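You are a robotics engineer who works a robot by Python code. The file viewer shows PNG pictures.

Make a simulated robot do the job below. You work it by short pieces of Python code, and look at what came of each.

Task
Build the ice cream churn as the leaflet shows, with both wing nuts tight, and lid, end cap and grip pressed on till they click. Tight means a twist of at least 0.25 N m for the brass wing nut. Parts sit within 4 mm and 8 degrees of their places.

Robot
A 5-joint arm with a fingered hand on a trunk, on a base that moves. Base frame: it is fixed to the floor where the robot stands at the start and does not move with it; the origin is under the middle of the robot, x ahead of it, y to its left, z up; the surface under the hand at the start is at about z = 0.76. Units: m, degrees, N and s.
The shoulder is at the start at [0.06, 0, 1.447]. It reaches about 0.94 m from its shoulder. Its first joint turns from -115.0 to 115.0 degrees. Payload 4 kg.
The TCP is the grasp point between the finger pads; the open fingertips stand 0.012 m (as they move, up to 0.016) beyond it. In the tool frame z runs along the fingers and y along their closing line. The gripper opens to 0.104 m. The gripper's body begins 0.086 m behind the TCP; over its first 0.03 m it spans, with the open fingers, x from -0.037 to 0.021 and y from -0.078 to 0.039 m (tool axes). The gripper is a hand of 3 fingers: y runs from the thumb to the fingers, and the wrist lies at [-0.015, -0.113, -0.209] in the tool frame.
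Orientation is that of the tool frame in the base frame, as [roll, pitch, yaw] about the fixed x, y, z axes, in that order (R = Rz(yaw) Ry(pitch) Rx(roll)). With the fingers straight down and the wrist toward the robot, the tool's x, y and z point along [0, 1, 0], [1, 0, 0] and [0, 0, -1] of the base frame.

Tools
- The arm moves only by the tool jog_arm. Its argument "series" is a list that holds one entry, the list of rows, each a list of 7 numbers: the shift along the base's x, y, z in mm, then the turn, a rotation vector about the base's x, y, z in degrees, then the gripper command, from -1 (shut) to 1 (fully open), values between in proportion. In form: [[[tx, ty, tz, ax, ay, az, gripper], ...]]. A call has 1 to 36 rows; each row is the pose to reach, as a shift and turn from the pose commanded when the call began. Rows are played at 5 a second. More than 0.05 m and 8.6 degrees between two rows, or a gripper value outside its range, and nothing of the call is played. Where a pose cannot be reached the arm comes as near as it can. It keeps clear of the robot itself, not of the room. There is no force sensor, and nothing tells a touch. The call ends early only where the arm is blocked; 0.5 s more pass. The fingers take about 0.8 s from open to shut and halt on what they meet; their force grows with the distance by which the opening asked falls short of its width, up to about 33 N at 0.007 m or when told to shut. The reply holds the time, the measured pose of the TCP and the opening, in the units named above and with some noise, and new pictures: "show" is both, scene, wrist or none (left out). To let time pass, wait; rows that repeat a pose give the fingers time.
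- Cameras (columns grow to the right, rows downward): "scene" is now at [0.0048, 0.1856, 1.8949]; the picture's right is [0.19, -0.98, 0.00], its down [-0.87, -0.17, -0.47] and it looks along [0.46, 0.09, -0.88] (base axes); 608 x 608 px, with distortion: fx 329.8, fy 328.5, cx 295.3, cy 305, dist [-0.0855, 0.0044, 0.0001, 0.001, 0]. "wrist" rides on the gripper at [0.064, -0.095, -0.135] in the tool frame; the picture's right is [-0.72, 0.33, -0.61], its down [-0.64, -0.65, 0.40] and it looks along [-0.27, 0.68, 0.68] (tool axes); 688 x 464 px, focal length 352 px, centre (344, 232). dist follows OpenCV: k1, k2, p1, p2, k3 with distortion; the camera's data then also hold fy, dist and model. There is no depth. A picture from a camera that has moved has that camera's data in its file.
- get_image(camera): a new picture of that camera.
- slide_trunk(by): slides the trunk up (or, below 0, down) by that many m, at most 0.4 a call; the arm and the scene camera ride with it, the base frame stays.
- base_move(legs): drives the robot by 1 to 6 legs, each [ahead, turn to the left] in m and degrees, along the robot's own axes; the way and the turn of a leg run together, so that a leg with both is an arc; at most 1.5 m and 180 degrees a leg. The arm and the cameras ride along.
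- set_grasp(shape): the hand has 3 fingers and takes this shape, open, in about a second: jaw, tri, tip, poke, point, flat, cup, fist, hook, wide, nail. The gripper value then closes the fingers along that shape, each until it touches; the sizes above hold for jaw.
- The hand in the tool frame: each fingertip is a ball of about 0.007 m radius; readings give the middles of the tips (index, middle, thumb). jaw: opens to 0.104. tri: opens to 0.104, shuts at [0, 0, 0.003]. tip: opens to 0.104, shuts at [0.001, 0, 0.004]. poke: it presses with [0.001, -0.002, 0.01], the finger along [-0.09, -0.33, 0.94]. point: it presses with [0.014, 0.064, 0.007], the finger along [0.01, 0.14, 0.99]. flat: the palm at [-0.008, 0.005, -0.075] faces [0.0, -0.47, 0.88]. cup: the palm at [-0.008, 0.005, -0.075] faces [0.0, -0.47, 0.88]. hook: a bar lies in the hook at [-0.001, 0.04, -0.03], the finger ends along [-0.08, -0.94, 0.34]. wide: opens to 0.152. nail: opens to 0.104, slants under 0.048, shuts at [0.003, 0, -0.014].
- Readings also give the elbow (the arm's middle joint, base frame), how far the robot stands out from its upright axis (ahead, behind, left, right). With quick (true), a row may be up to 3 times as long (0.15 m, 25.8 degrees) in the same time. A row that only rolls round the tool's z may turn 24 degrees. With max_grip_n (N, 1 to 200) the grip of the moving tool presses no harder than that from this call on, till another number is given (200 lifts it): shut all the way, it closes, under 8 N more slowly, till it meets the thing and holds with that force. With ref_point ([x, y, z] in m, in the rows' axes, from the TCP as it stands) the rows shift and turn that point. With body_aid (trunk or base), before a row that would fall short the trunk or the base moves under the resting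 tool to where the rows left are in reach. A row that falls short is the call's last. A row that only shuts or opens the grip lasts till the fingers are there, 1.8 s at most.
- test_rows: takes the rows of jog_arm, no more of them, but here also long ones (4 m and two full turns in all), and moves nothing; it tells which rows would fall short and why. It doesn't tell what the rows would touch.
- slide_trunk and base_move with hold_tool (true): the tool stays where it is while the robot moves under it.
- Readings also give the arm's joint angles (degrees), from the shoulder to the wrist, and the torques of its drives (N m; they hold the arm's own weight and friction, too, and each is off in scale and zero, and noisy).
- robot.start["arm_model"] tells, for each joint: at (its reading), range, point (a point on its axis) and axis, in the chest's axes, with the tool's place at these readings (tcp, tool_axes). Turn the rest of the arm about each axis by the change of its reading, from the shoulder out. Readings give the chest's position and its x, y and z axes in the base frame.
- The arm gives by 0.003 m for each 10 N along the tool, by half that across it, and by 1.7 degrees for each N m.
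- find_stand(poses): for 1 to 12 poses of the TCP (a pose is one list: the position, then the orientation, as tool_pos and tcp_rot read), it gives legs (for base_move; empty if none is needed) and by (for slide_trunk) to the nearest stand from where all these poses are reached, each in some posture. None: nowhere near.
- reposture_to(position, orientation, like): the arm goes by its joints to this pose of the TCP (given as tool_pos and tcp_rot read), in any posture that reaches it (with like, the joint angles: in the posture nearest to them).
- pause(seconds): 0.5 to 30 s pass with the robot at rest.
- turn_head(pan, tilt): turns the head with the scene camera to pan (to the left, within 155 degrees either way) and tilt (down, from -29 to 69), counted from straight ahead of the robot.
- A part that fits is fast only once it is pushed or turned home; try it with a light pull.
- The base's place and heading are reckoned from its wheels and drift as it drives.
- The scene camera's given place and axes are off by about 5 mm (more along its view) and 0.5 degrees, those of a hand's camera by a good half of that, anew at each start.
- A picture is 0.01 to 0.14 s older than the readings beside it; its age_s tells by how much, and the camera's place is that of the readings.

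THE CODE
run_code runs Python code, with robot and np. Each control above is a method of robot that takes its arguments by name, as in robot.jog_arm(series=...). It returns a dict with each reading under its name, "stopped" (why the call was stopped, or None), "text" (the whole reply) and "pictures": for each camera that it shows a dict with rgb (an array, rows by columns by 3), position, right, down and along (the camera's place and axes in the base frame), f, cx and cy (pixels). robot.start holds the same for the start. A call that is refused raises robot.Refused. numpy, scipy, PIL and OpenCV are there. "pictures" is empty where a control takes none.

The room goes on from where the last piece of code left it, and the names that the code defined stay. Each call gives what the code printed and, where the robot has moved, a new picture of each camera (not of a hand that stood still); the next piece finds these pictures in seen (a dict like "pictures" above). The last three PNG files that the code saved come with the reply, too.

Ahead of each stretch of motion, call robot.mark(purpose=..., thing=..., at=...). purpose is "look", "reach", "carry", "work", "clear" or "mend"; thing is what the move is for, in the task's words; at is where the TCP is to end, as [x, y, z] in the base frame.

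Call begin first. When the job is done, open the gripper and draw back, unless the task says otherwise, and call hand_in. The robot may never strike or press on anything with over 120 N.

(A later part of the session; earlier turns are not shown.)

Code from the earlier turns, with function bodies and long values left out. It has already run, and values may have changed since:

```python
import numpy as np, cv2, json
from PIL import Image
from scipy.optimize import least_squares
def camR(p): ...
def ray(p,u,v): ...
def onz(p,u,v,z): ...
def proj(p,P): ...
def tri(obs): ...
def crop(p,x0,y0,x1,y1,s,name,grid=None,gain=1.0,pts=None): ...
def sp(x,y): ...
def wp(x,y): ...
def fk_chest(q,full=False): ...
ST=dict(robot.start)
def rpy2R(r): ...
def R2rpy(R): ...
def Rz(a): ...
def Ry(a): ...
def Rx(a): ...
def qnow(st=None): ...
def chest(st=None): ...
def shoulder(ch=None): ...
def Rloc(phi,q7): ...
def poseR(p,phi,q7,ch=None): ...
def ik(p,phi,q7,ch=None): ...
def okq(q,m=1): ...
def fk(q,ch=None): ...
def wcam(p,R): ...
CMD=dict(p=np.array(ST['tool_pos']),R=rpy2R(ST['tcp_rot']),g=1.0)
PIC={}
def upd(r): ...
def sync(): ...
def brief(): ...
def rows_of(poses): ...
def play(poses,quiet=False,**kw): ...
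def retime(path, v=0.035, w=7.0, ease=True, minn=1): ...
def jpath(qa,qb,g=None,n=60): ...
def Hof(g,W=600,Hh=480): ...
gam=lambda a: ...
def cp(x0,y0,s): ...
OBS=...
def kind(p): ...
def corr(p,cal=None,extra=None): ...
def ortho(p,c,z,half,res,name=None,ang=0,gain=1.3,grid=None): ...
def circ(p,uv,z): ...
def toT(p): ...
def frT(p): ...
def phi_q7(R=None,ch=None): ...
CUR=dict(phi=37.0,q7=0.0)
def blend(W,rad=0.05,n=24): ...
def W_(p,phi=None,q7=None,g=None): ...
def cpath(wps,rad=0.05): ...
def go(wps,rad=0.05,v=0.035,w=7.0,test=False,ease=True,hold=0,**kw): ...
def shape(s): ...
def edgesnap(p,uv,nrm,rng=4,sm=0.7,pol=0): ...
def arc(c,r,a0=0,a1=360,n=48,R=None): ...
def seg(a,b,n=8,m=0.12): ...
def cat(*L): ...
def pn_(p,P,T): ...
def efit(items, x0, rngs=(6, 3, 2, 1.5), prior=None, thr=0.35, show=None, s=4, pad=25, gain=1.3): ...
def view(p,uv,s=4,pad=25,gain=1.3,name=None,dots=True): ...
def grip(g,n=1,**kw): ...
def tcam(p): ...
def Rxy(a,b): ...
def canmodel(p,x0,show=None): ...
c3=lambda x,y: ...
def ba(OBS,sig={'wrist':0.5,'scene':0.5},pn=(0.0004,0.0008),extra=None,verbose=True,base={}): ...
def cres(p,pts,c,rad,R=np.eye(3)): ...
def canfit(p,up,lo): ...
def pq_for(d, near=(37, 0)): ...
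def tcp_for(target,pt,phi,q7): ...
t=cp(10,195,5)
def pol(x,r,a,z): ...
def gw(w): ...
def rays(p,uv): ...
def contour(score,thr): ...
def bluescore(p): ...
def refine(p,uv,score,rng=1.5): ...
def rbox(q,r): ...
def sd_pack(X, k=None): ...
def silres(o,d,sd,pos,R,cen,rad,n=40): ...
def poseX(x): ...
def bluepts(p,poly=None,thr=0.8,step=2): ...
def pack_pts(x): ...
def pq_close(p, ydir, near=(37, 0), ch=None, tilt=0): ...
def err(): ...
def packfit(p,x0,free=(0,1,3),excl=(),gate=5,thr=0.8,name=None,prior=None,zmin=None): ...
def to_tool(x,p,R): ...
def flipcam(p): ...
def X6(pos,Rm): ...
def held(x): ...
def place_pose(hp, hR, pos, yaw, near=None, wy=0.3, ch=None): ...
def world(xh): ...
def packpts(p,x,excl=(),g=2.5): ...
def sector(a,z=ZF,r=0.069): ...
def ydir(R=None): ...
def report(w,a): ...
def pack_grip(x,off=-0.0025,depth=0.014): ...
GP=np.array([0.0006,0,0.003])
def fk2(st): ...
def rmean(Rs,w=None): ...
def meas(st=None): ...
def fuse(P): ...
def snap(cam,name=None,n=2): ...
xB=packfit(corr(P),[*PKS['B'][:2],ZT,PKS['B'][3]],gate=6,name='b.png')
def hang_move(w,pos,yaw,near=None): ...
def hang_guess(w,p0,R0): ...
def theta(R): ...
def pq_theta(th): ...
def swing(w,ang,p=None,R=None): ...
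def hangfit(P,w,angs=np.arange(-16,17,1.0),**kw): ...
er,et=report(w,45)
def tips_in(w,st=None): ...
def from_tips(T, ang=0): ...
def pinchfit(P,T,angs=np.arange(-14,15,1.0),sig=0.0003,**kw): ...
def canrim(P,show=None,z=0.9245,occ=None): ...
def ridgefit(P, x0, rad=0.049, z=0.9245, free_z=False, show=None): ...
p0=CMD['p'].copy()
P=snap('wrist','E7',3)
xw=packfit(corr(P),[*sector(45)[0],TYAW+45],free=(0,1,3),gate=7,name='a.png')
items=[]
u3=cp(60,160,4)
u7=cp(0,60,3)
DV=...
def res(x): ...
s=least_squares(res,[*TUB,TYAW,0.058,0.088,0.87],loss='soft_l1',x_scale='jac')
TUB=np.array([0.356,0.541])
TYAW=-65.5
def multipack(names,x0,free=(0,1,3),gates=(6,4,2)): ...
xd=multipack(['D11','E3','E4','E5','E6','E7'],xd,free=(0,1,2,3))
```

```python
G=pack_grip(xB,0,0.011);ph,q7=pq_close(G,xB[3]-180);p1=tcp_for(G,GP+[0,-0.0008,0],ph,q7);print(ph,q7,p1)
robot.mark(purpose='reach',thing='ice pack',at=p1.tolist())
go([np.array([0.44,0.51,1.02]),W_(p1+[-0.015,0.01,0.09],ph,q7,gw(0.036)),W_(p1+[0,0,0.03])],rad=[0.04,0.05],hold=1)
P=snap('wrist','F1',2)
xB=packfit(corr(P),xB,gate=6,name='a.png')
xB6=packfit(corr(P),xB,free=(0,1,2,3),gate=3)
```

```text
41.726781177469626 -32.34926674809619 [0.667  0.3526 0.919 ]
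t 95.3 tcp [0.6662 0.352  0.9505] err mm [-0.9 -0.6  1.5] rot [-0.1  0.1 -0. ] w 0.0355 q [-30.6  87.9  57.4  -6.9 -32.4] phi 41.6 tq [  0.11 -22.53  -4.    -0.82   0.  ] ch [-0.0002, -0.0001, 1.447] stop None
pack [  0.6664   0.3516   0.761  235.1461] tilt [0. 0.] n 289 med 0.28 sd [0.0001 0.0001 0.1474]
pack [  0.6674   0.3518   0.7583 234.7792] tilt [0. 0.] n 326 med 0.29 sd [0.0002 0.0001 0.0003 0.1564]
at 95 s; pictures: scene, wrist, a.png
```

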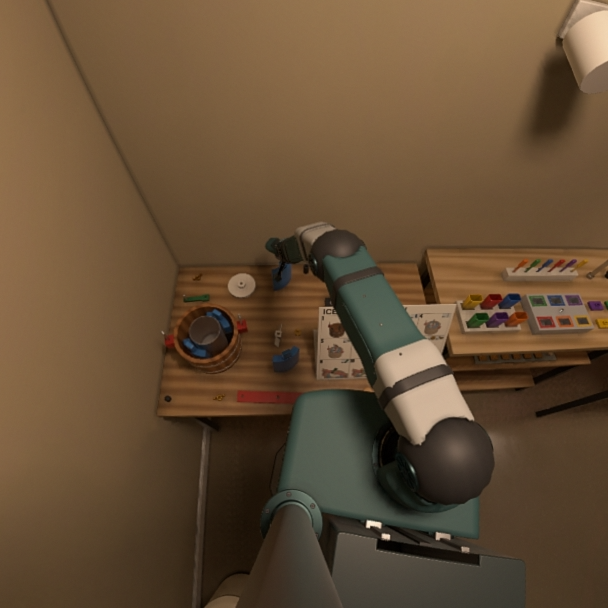

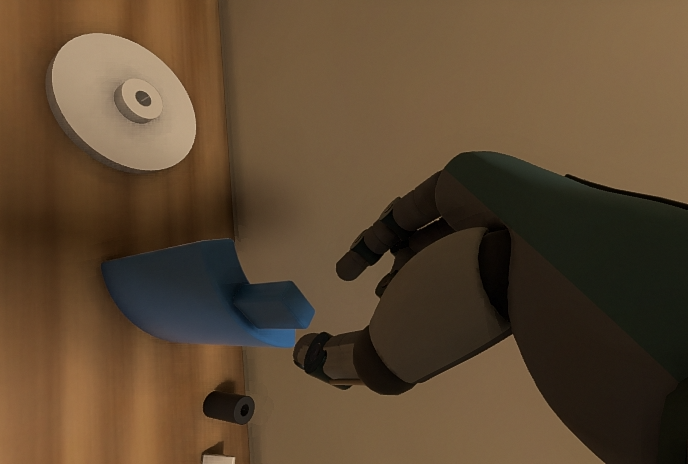

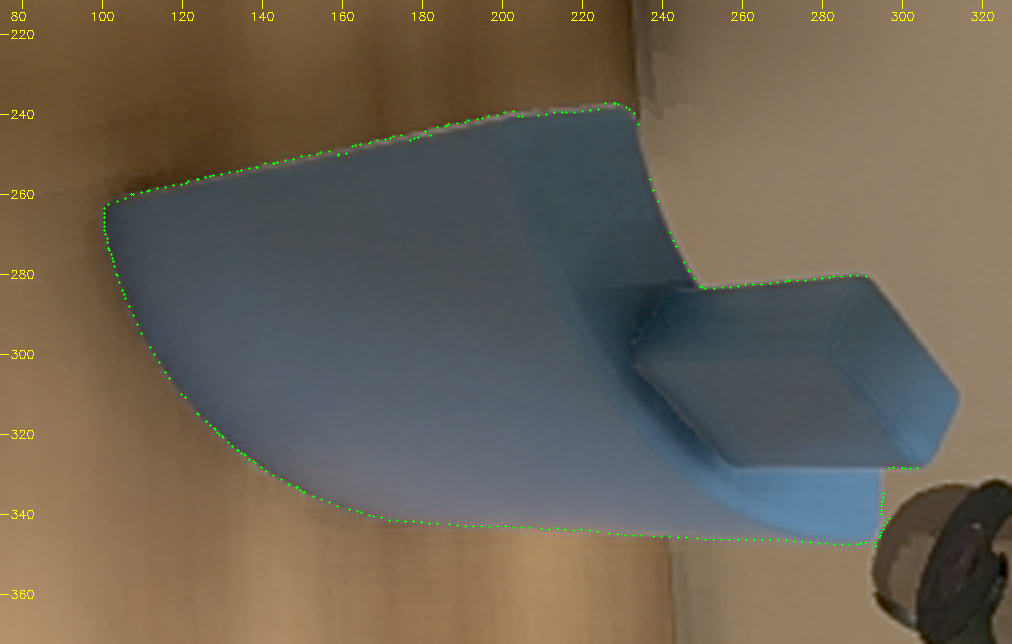

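```python
ZT=0.760;xB=np.array([0.6668,0.3517,ZT,235.1,0,0])
G=pack_grip(xB,0,0.011);ph,q7=pq_close(G,xB[3]-180);R=poseR(G,ph,q7)[0];xl=np.cross([0,0,1],R[:,1])
G=G-0.004*xl;p1=tcp_for(G,GP+[0,-0.0008,0],ph,q7)-0.6*err()
go([W_(p1+[0,0,0.012],ph,q7),W_(p1,g=gw(0.032))],rad=0.006,v=0.012,hold=1)
p,R=meas();print('grip point in tool',R.T@(G-p))
grip(-1,max_grip_n=7);print(ST['fingertips'])
robot.mark(purpose='carry',thing='ice pack',at=[0.332,0.477,0.937])
go([CMD['p']+[0,0,0.03]],v=0.015,hold=1);print(ST['fingertips'])
P=snap('wrist','F2',2)
g=xB.copy();g[2]+=0.03
w=hangfit(P,g,angs=np.arange(-6,7,1.),name='a.png');TT=tips_in(w);print(TT)
```

```text
t 96.6 tcp [0.6685 0.3515 0.916 ] err mm [-2.2  0.8 -1.1] rot [-0.2  0.1  0.1] w 0.0314 q [-30.4  94.9  48.4  -4.5 -31.4] phi 41.2 tq [  0.18 -22.6   -4.1   -0.85   0.02] ch [-0.0003, -0.0001, 1.447] stop None
grip point in tool [-0.002  -0.0008  0.0018]
t 98.3 tcp [0.6685 0.3512 0.9154] err mm [-2.2  0.5 -1.8] rot [-0.2  0.1  0.1] w 0.0099 q [-30.4  95.   48.4  -4.6 -31.4] phi 41.2 tq [ -0.06 -22.    -4.39  -0.75   0.06] ch [-0.0001, -0.0001, 1.447] stop None
[[0.0011, 0.0124, 0.0044], [-0.0098, -0.0028, -0.0524], [-0.0006, -0.0121, 0.0027]]
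t 99.7 tcp [0.6702 0.3502 0.9476] err mm [-0.5 -0.5  0.4] rot [-0.3  0.1  0.1] w 0.0099 q [-30.3  88.9  55.6  -5.7 -31.5] phi 41.2 tq [  0.77 -23.56  -5.58  -1.     0.02] ch [0.0001, 0.0001, 1.447] stop None
[[0.0011, 0.0124, 0.0044], [-0.0092, -0.0023, -0.0586], [0.0008, -0.012, 0.0027]]
pack [   0.6625    0.3469    0.7898 -124.3502] tilt [-1.4164  1.6781] n 339 med 0.23 sd [0.0002 0.0001 0.0006 0.2193 0.0012 0.0045]
[[-0.0138  0.0035  0.1538]
 [ 0.0107  0.0029  0.1547]]
at 100 s; pictures: scene, wrist, a.png
```

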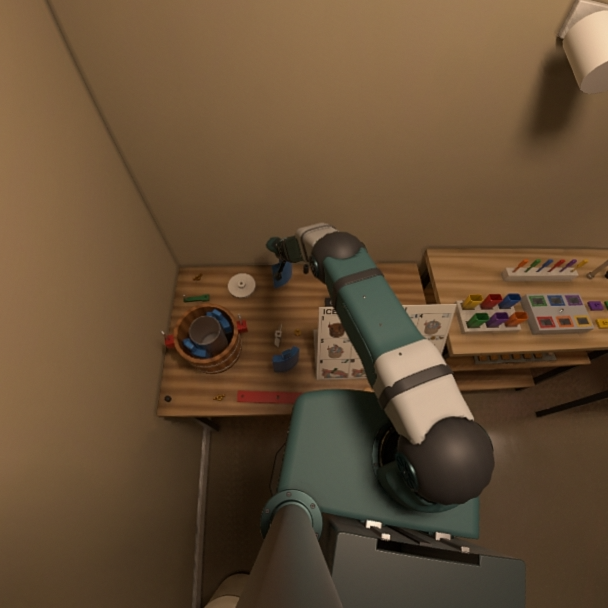

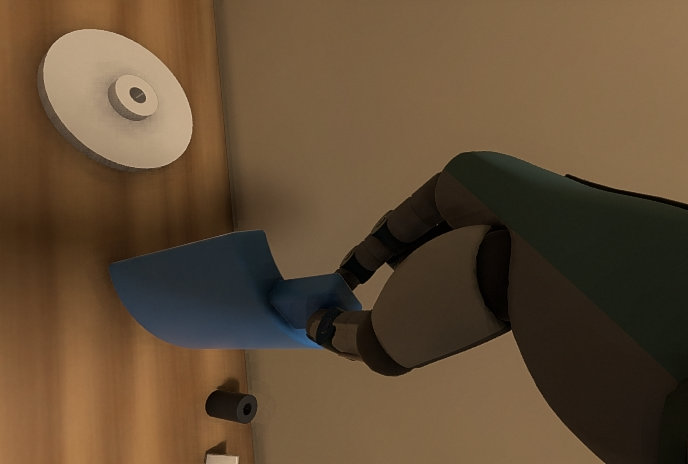

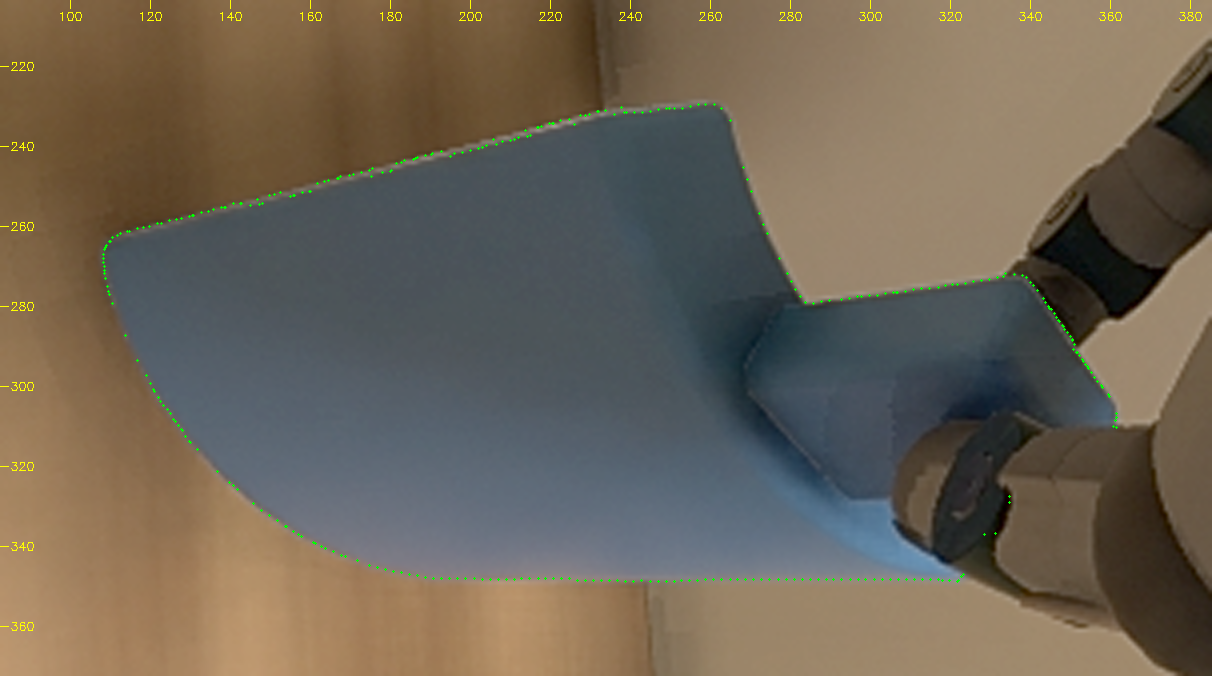

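```python
def pinch_to(w,pos,yaw,dtilt=0,lean=(0,0)):
    # where the pinch must be for the upright part to stand at pos
    p,R=meas();dy=(yaw-w[3]+180)%360-180;p0,Rm=poseX(w);loc=Rm.T@(p+R@GP-p0)
    G=np.array(pos)+Rz(yaw)@loc;ph,q7=pq_close(G,ydir()+dy,(CUR['phi'],CUR['q7']),tilt=np.degrees(np.arcsin(-CMD['R'][2,1]))+dtilt)
    print('turn %.1f phi %.1f q7 %.1f'%(dy,ph,q7));return tcp_for(G,GP,ph,q7),ph,q7
p1,ph,q7=pinch_to(w,*sector(315,0.945,0.070),dtilt=-2.5);print(p1)
go([np.array([0.655,0.35,1.155]),W_([p1[0]+0.03,p1[1]-0.01,1.155],ph,q7),W_(p1+[0,0,0.02]),W_(p1)],rad=[0.07,0.03,0.01],v=0.028,w=5,hold=3)
print(ST['fingertips'])
P=snap('wrist','F3',2)
w=pinchfit(P,TT,sig=0.002,name='a.png');er,et=report(w,315);print(tips_in(w));ridgefit(P,TUB)
crop(P,60,160,420,464,4,'b.png',grid=20,gain=2,pts=proj(corr(P),np.vstack([pack_pts(w),arc([*TUB,0.9245],0.05)[0],arc([*TUB,0.9095],0.0935)[0]])));
```

```text
turn 13.9 phi 40.1 q7 -12.0
[0.3352 0.4753 1.103 ]
t 105.0 tcp [0.3347 0.4763 1.1021] err mm [-0.5  1.  -0.9] rot [-0.2  0.1  0. ] w 0.0089 q [-59.2  50.5 112.1 -22.6 -12. ] phi 40.0 tq [  0.84 -18.39  -3.14  -0.97   0.  ] ch [-0.0002, 0.0001, 1.447] stop None
[[0.0011, 0.0124, 0.0044], [-0.0092, -0.0023, -0.0586], [0.0008, -0.012, 0.0027]]
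pack [   0.3225    0.4795    0.9445 -112.1068] tilt [1.4192 2.8692] n 312 med 0.17 sd [0.0002 0.0002 0.0004 0.1743 0.0014 0.0026]
radial 0.3 tang -9.8 height 169.5 mm, yaw -1.6, lean out 0.3 tang 3.2 deg
[[-0.0148  0.0032  0.1539]
 [ 0.0096  0.0036  0.1548]]
can rim [0.3566 0.5407 0.9245] n 36 med 0.17
at 105 s; pictures: scene, wrist, a.png, b.png
```

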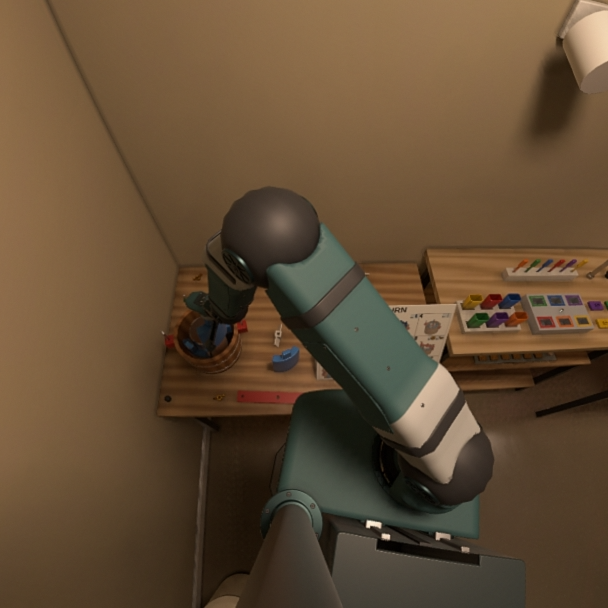

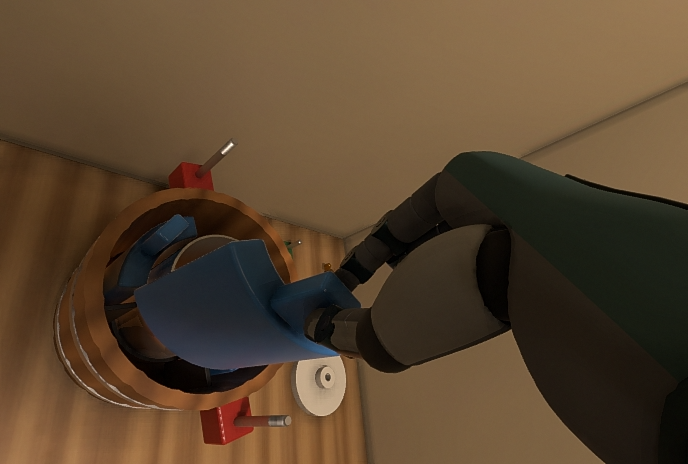

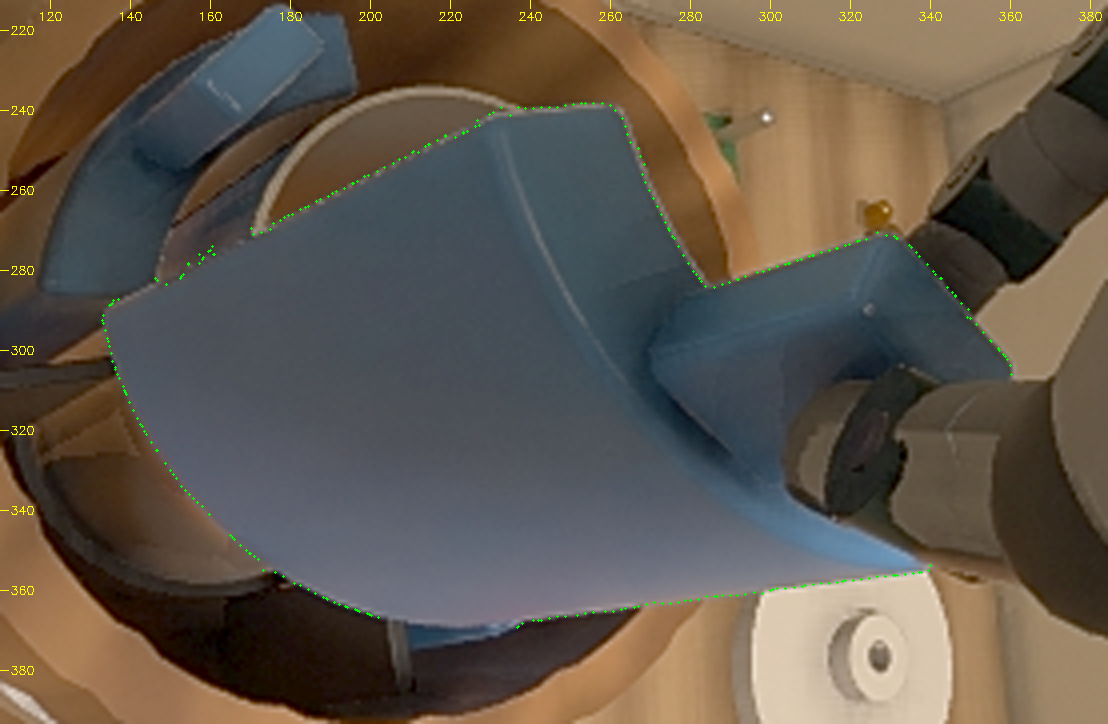

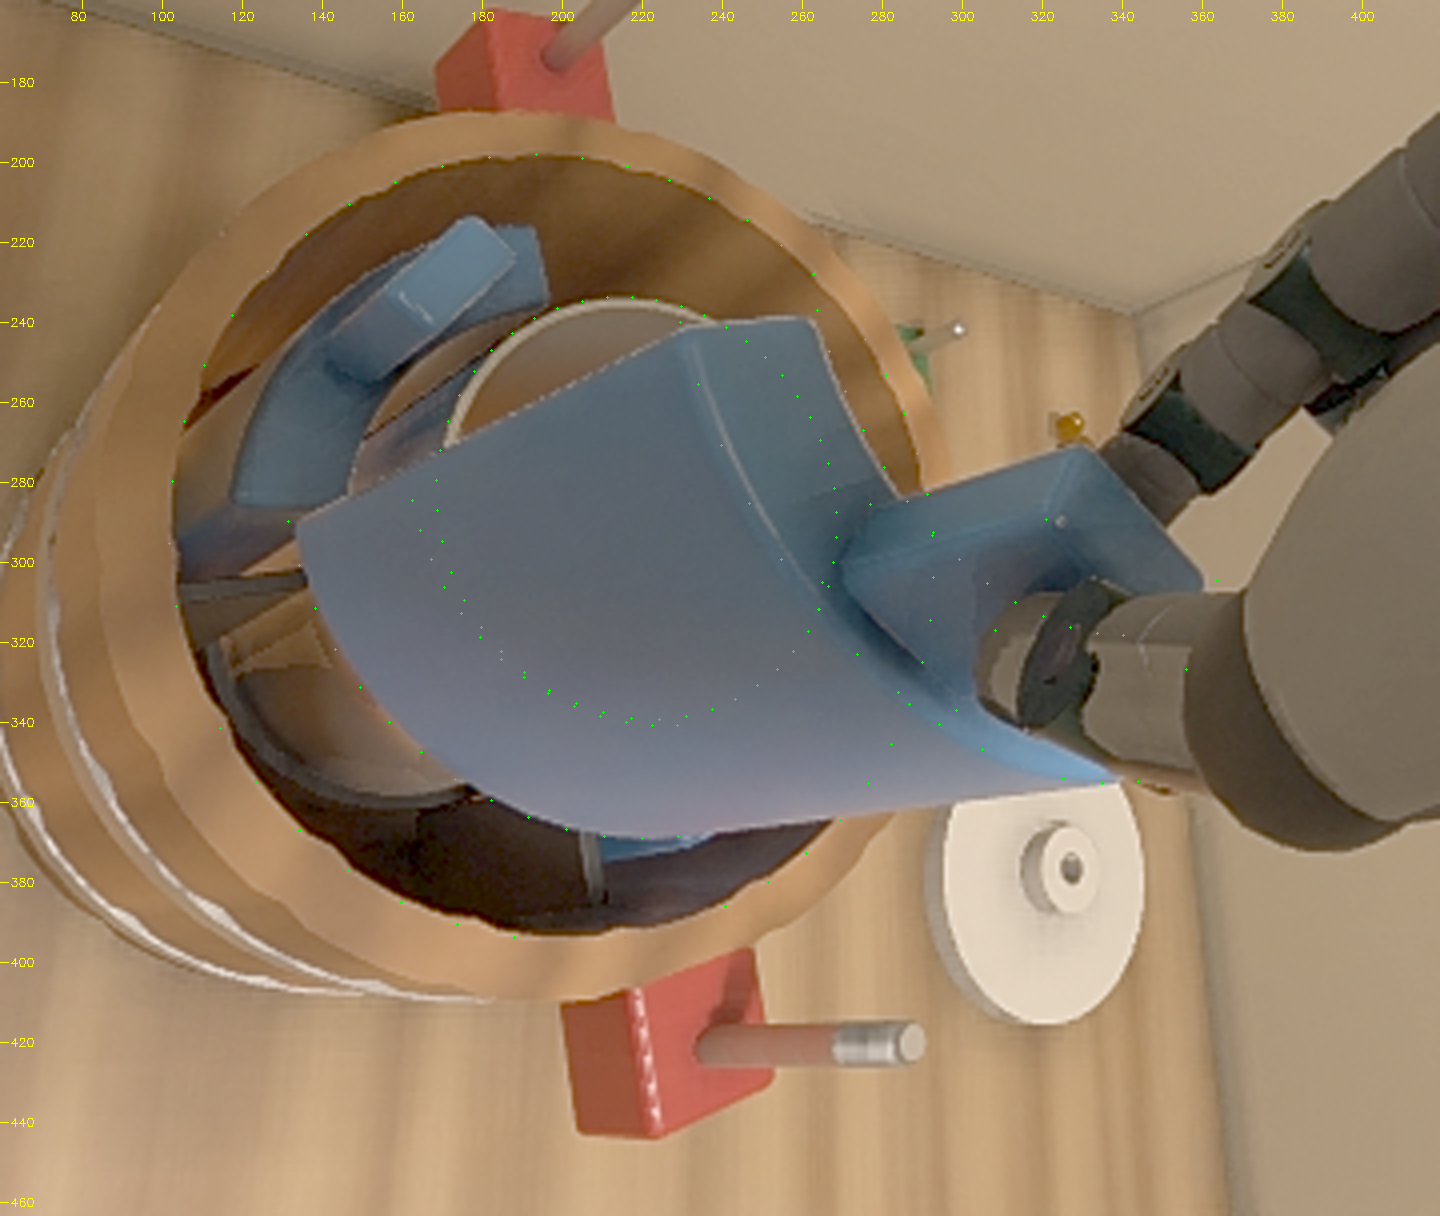

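```python
G=CMD['p']+CMD['R']@GP+0.0085*et+0.0007*er;ph,q7=pq_close(G,ydir(CMD['R'])+2.4,(CUR['phi'],CUR['q7']),tilt=-2.5);p1=tcp_for(G,GP,ph,q7)-0.0012*et*0
go([W_(p1+[0,0,-0.012],ph,q7),np.array([p1[0],p1[1],0.955])],rad=0.006,v=0.014,hold=2)
P=snap('wrist','F4',2)
w=pinchfit(P,TT,sig=0.001,angs=np.arange(-5,6,1.),name='a.png');report(w,315);print(tips_in(w));ridgefit(P,TUB)
```

```text
t 107.8 tcp [0.3421 0.472  0.9545] err mm [-0.7  0.3 -0.5] rot [-0.1  0.   0. ] w 0.0089 q [-58.6  74.2  97.5 -32.3 -15.9] phi 40.6 tq [  0.49 -21.05  -1.57  -1.17   0.07] ch [-0.0001, 0.0002, 1.447] stop None
pack [   0.3344    0.4723    0.7968 -108.3287] tilt [0.4296 1.4909] n 117 med 0.17 sd [0.0011 0.0006 0.0003 0.2173 0.0041 0.0076]
radial 2.9 tang 3.8 height 21.8 mm, yaw 2.2, lean out -0.1 tang 1.5 deg
[[-0.0146  0.0031  0.1539]
 [ 0.0099  0.0028  0.1545]]
can rim [0.3566 0.5397 0.9245] n 85 med 0.19
at 108 s; pictures: scene, wrist, a.png
```

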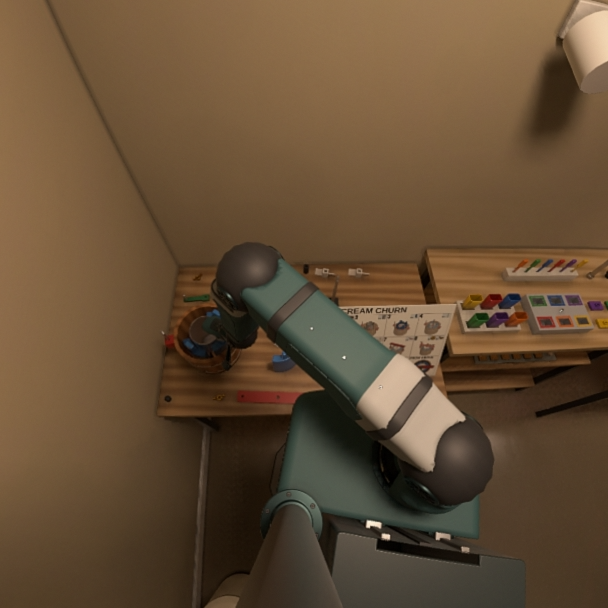

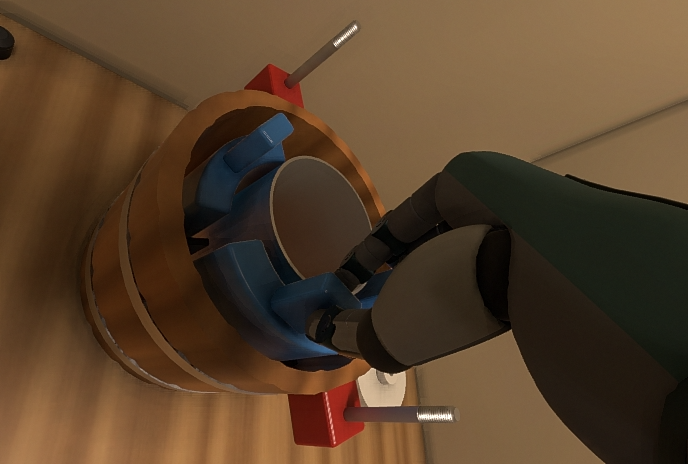

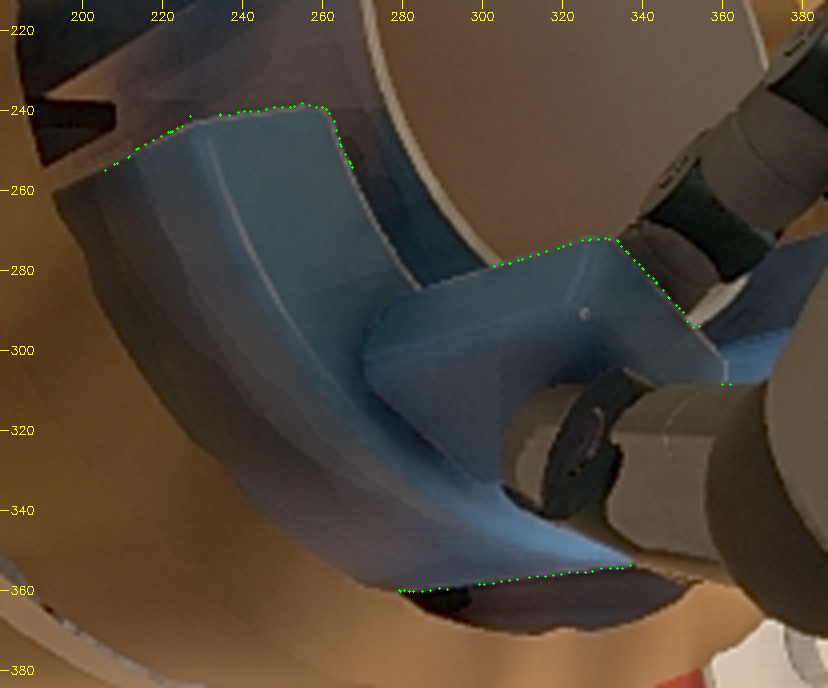

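```python
G=CMD['p']+CMD['R']@GP-0.0022*et-0.0016*er;ph,q7=pq_close(G,ydir(CMD['R'])-1.2,(CUR['phi'],CUR['q7']),tilt=-2.5);p1=tcp_for(G,GP,ph,q7)
go([W_(p1+[0,0,-0.008],ph,q7),np.array([p1[0],p1[1],0.9365])],rad=0.003,v=0.005,hold=1)
robot.mark(purpose='clear',thing='ice pack',at=[0.34,0.473,0.99])
play([(CMD['p'].copy(),CMD['R'],gw(x)) for x in(0.013,0.016,0.02,0.026,0.03)],quiet=True)
go([CMD['p']+[0,0,0.055]],v=0.025)
P=snap('wrist','F5',3)
xw=packfit(corr(P),[*sector(315)[0],TYAW+315],free=(0,1,3),gate=7,name='a.png');report(xw,315);ridgefit(P,TUB)
crop(P,60,80,400,420,4,'b.png',grid=20,gain=2,pts=proj(corr(P),np.vstack([pack_pts([*sector(a)[0],TYAW+a]) for a in(225,315,45)])));
```

```text
t 109.1 tcp [0.3412 0.4744 0.9366] err mm [-0.1  0.5  0.1] rot [-0.  -0.1  0.2] w 0.0089 q [-58.7  77.2  94.5 -32.1 -14.3] phi 40.4 tq [  0.61 -20.23  -1.97  -1.2   -0.02] ch [-0.0001, 0.0003, 1.447] stop None
t 112.9 tcp [0.3395 0.4743 0.9919] err mm [-1.9  0.3  0.4] rot [ 0.  -0.1  0.1] w 0.0277 q [-58.8  68.2 102.  -30.6 -14.2] phi 40.4 tq [  0.53 -18.3   -1.74  -0.7   -0.01] ch [-0.0003, 0.0, 1.447] stop None
pack [  0.3309   0.479    0.775  247.3392] tilt [0. 0.] n 42 med 0.51 sd [0.0005 0.0002 1.017 ]
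radial -2.1 tang -1.8 height 0.0 mm, yaw -2.2, lean out 0.0 tang 0.0 deg
can rim [0.3564 0.5405 0.9245] n 112 med 0.03
at 113 s; pictures: scene, wrist, a.png, b.png
```

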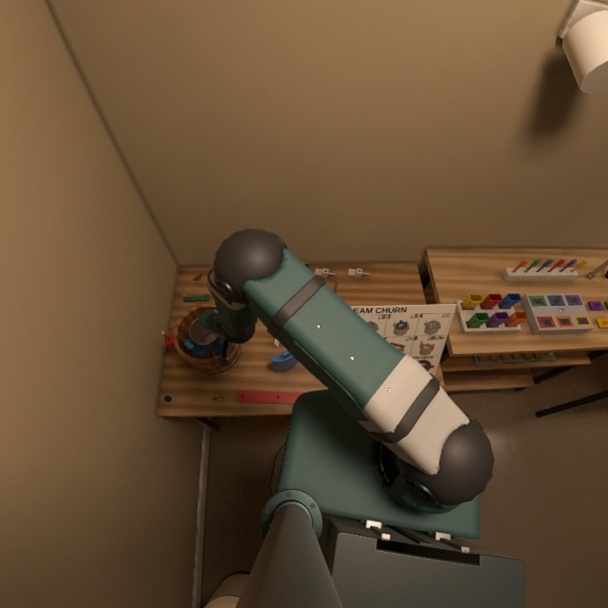

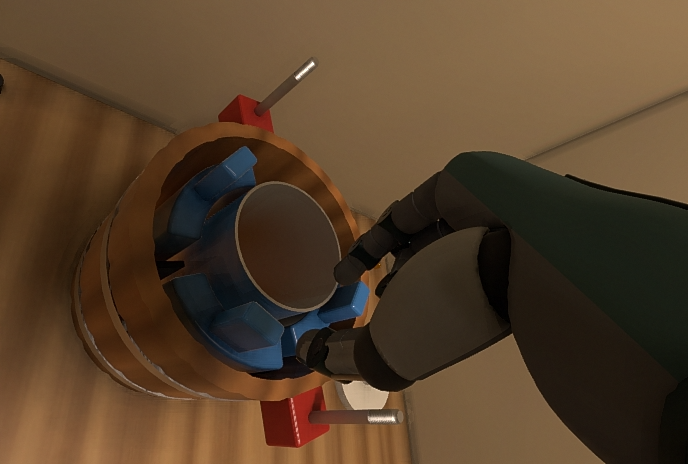

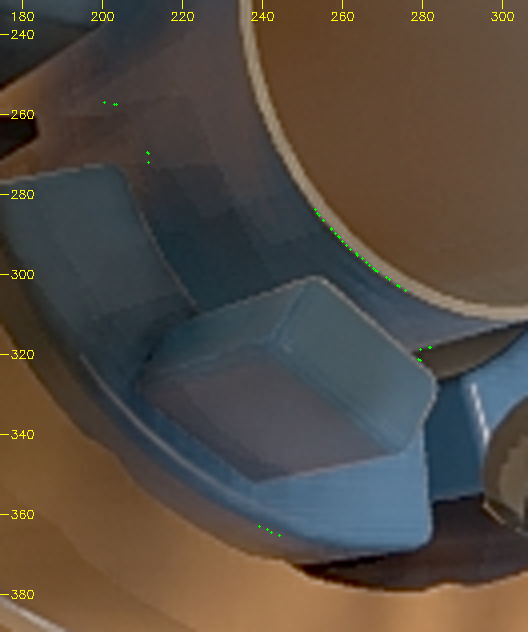

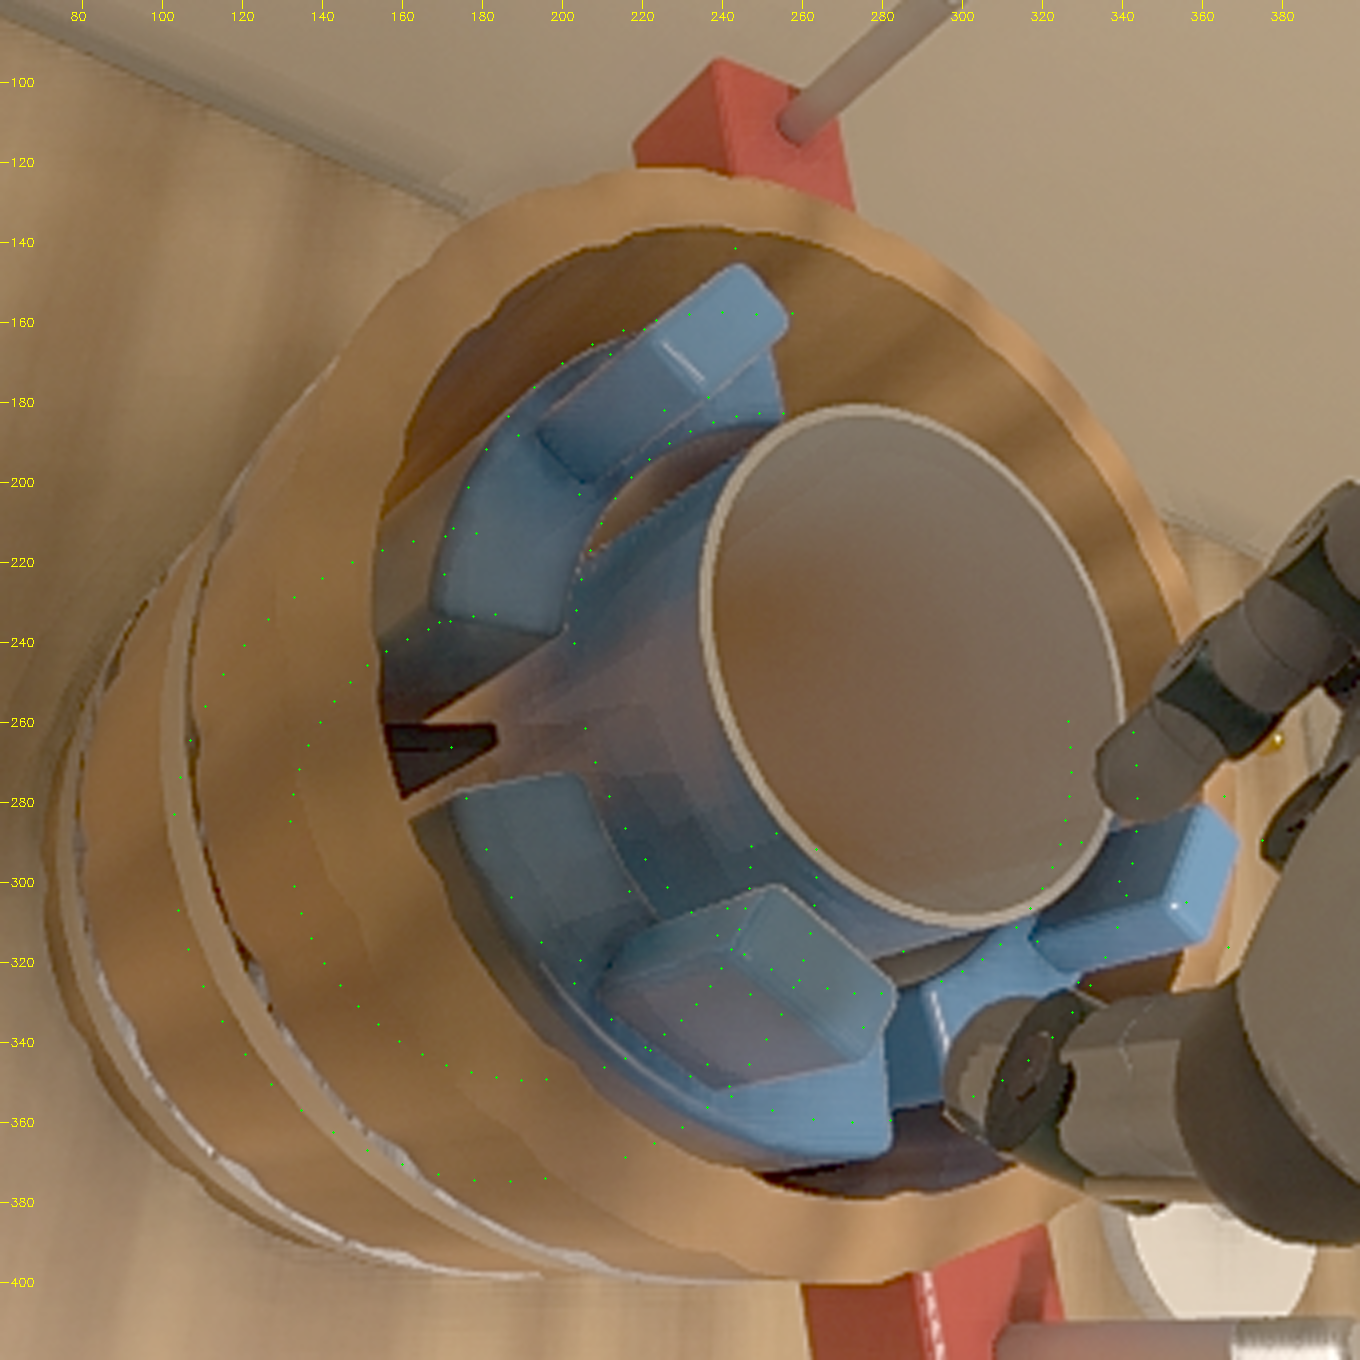

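```python
u=cp(60,80,4);c=corr(PIC['F5'])
pts=np.array([u(*q) for q in[(430,808),(470,790),(520,778),(560,772),(590,790),(612,840),(640,890),(690,912),(730,897),(765,884),(810,908),(850,945),(885,978),(893,1015),(886,1075),(888,1115),(870,1158),(820,1165),(770,1170)]])
def ptsfit(c,pts,x0,free=(0,1,3),sd=sd_pack,cen=(0,0,0.08),rad=0.1):
    x0=np.r_[x0,0,0][:6].astype(float);free=list(free);o,d=rays(c,pts)
    def full(y): x=x0.copy();x[free]=y;return x
    s=least_squares(lambda y:silres(o,d,sd,*poseX(full(y)),np.array(cen),rad),x0[free],loss='soft_l1',x_scale=np.array([1e-3,1e-3,1e-3,1,0.01,0.01])[free]);print(np.round(s.fun,1));return full(s.x)
x0=[*sector(315,r=0.074)[0],TYAW+315]
xw=ptsfit(c,pts,x0);report(xw,315)
xw6=ptsfit(c,pts,xw,free=(0,1,2,3));report(xw6,315)
xw6=ptsfit(c,pts,xw,free=(0,1,3,4,5));report(xw6,315)
crop(PIC['F5'],150,250,300,385,9,'b.png',grid=10,gain=2,pts=proj(c,pack_pts(xw)));
```

```text
[-0.7 -0.8 -0.  -0.3  0.   0.4  0.2  0.4  0.6  0.7 -0.  -0.2 -0.5  0.1  0.  -0.2  0.2  0.1 -0.4]
radial 4.2 tang 4.2 height 0.0 mm, yaw 0.5, lean out 0.0 tang 0.0 deg
[-0.4 -0.6  0.1 -0.1 -0.2  0.2  0.1  0.4  0.6  0.7  0.  -0.1 -0.4  0.4  0.2  0.   0.3  0.2 -0.3]
radial 3.6 tang 4.6 height -1.2 mm, yaw 0.3, lean out 0.0 tang 0.0 deg
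[-0.6 -0.7 -0.  -0.2  0.   0.4  0.2  0.3  0.5  0.5  0.1 -0.2 -0.5  0.3 -0.2 -0.5  0.1  0.  -0.5]
radial 3.9 tang 4.9 height 0.0 mm, yaw 0.4, lean out 0.2 tang -0.3 deg
at 113 s; pictures: b.png
```

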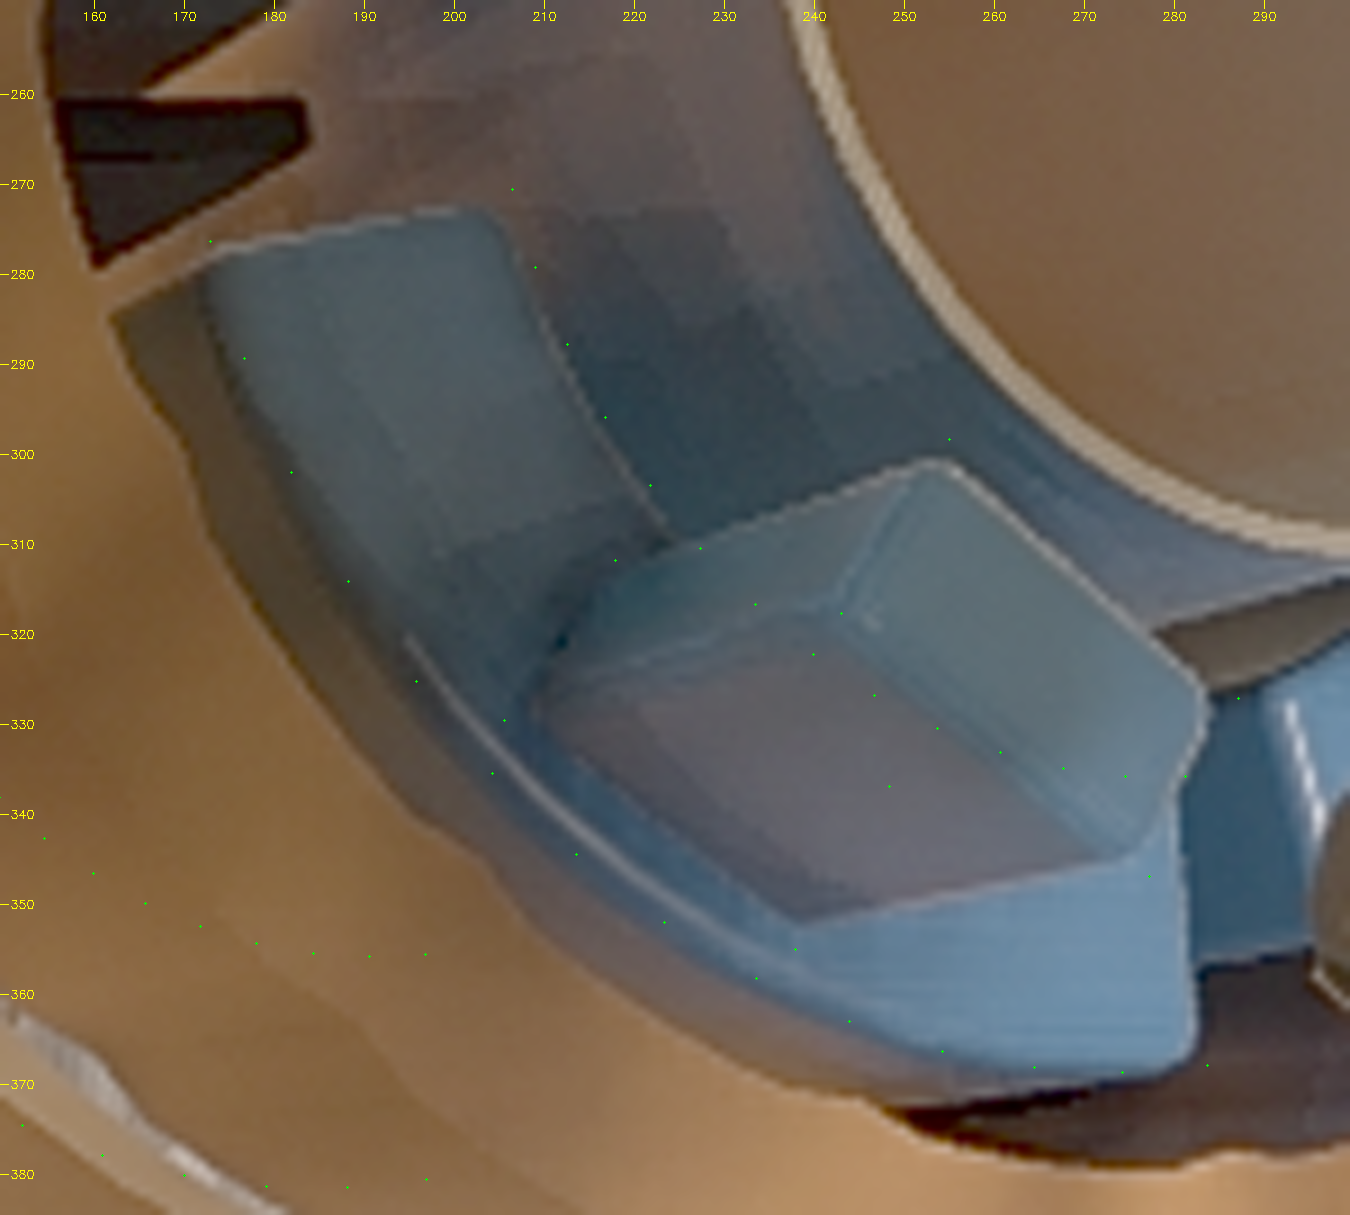

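```python
G=pack_grip(xw,0,0.0075);ph,q7=pq_close(G,xw[3]-180,(CUR['phi'],CUR['q7']),tilt=-4);p1=tcp_for(G,np.array([0.0005,-0.0005,0.0035]),ph,q7)-0.5*err()*[1,1,0];print(p1)
robot.mark(purpose='mend',thing='ice pack',at=p1.tolist())
go([W_(p1+[0,0,0.02],ph,q7),W_(p1)],rad=0.01,v=0.016,hold=1)
grip(-1,max_grip_n=9);print(ST['fingertips'])
TT=tips_in(xw);print(TT)
dp=sector(315,r=0.0688)[0]-xw[:3]
go([CMD['p']+[0,0,0.003],CMD['p']+dp+[0,0,0.003]],rad=0.0015,v=0.0025,ease=False,hold=1)
P=snap('wrist','F6',3)
w=pinchfit(P,TT,sig=0.001,angs=np.arange(-4,5,1.),name='a.png');report(w,315);print(tips_in(w));ridgefit(P,TUB)
crop(P,180,210,380,385,7,'b.png',grid=10,gain=2,pts=proj(corr(P),pack_pts(w)));
```

```text
[0.3352 0.471  0.9371]
t 114.2 tcp [0.3336 0.4708 0.9359] err mm [-1.6 -0.3 -1.2] rot [-0.2  0.   0.1] w 0.0277 q [-59.1  77.3  96.3 -35.3 -13.6] phi 41.7 tq [  0.19 -19.57  -1.23  -0.83   0.01] ch [-0.0002, 0.0001, 1.447] stop None
t 115.7 tcp [0.3336 0.4709 0.936 ] err mm [-1.6 -0.2 -1.1] rot [-0.1  0.   0.1] w 0.0092 q [-59.1  77.3  96.3 -35.3 -13.6] phi 41.7 tq [  0.24 -19.36  -1.69  -0.95   0.04] ch [-0.0002, 0.0001, 1.447] stop None
[[0.0018, 0.0119, 0.0044], [-0.0077, -0.0029, -0.0514], [0.0001, -0.0126, 0.0028]]
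[[-0.0119 -0.0016  0.1571]
 [ 0.0127 -0.0002  0.1573]]
t 116.9 tcp [0.3316 0.4767 0.9388] err mm [-1.3  0.1 -1.3] rot [-0.1  0.1  0.1] w 0.0091 q [-59.6  77.   95.9 -34.6 -13.6] phi 41.7 tq [  0.08 -20.63  -1.54  -1.07   0.03] ch [-0.0002, 0.0002, 1.447] stop None
pack [   0.3373    0.4749    0.7779 -109.8012] tilt [-0.6633 -1.8541] n 57 med 0.27 sd [0.0023 0.0012 0.0002 0.2799 0.0078 0.0152]
radial -0.5 tang 5.6 height 2.9 mm, yaw 0.7, lean out 0.0 tang -2.0 deg
[[-0.012  -0.0017  0.1572]
 [ 0.0126 -0.0002  0.1573]]
can rim [0.3566 0.5396 0.9245] n 78 med 0.07
at 117 s; pictures: scene, wrist, a.png, b.png
```

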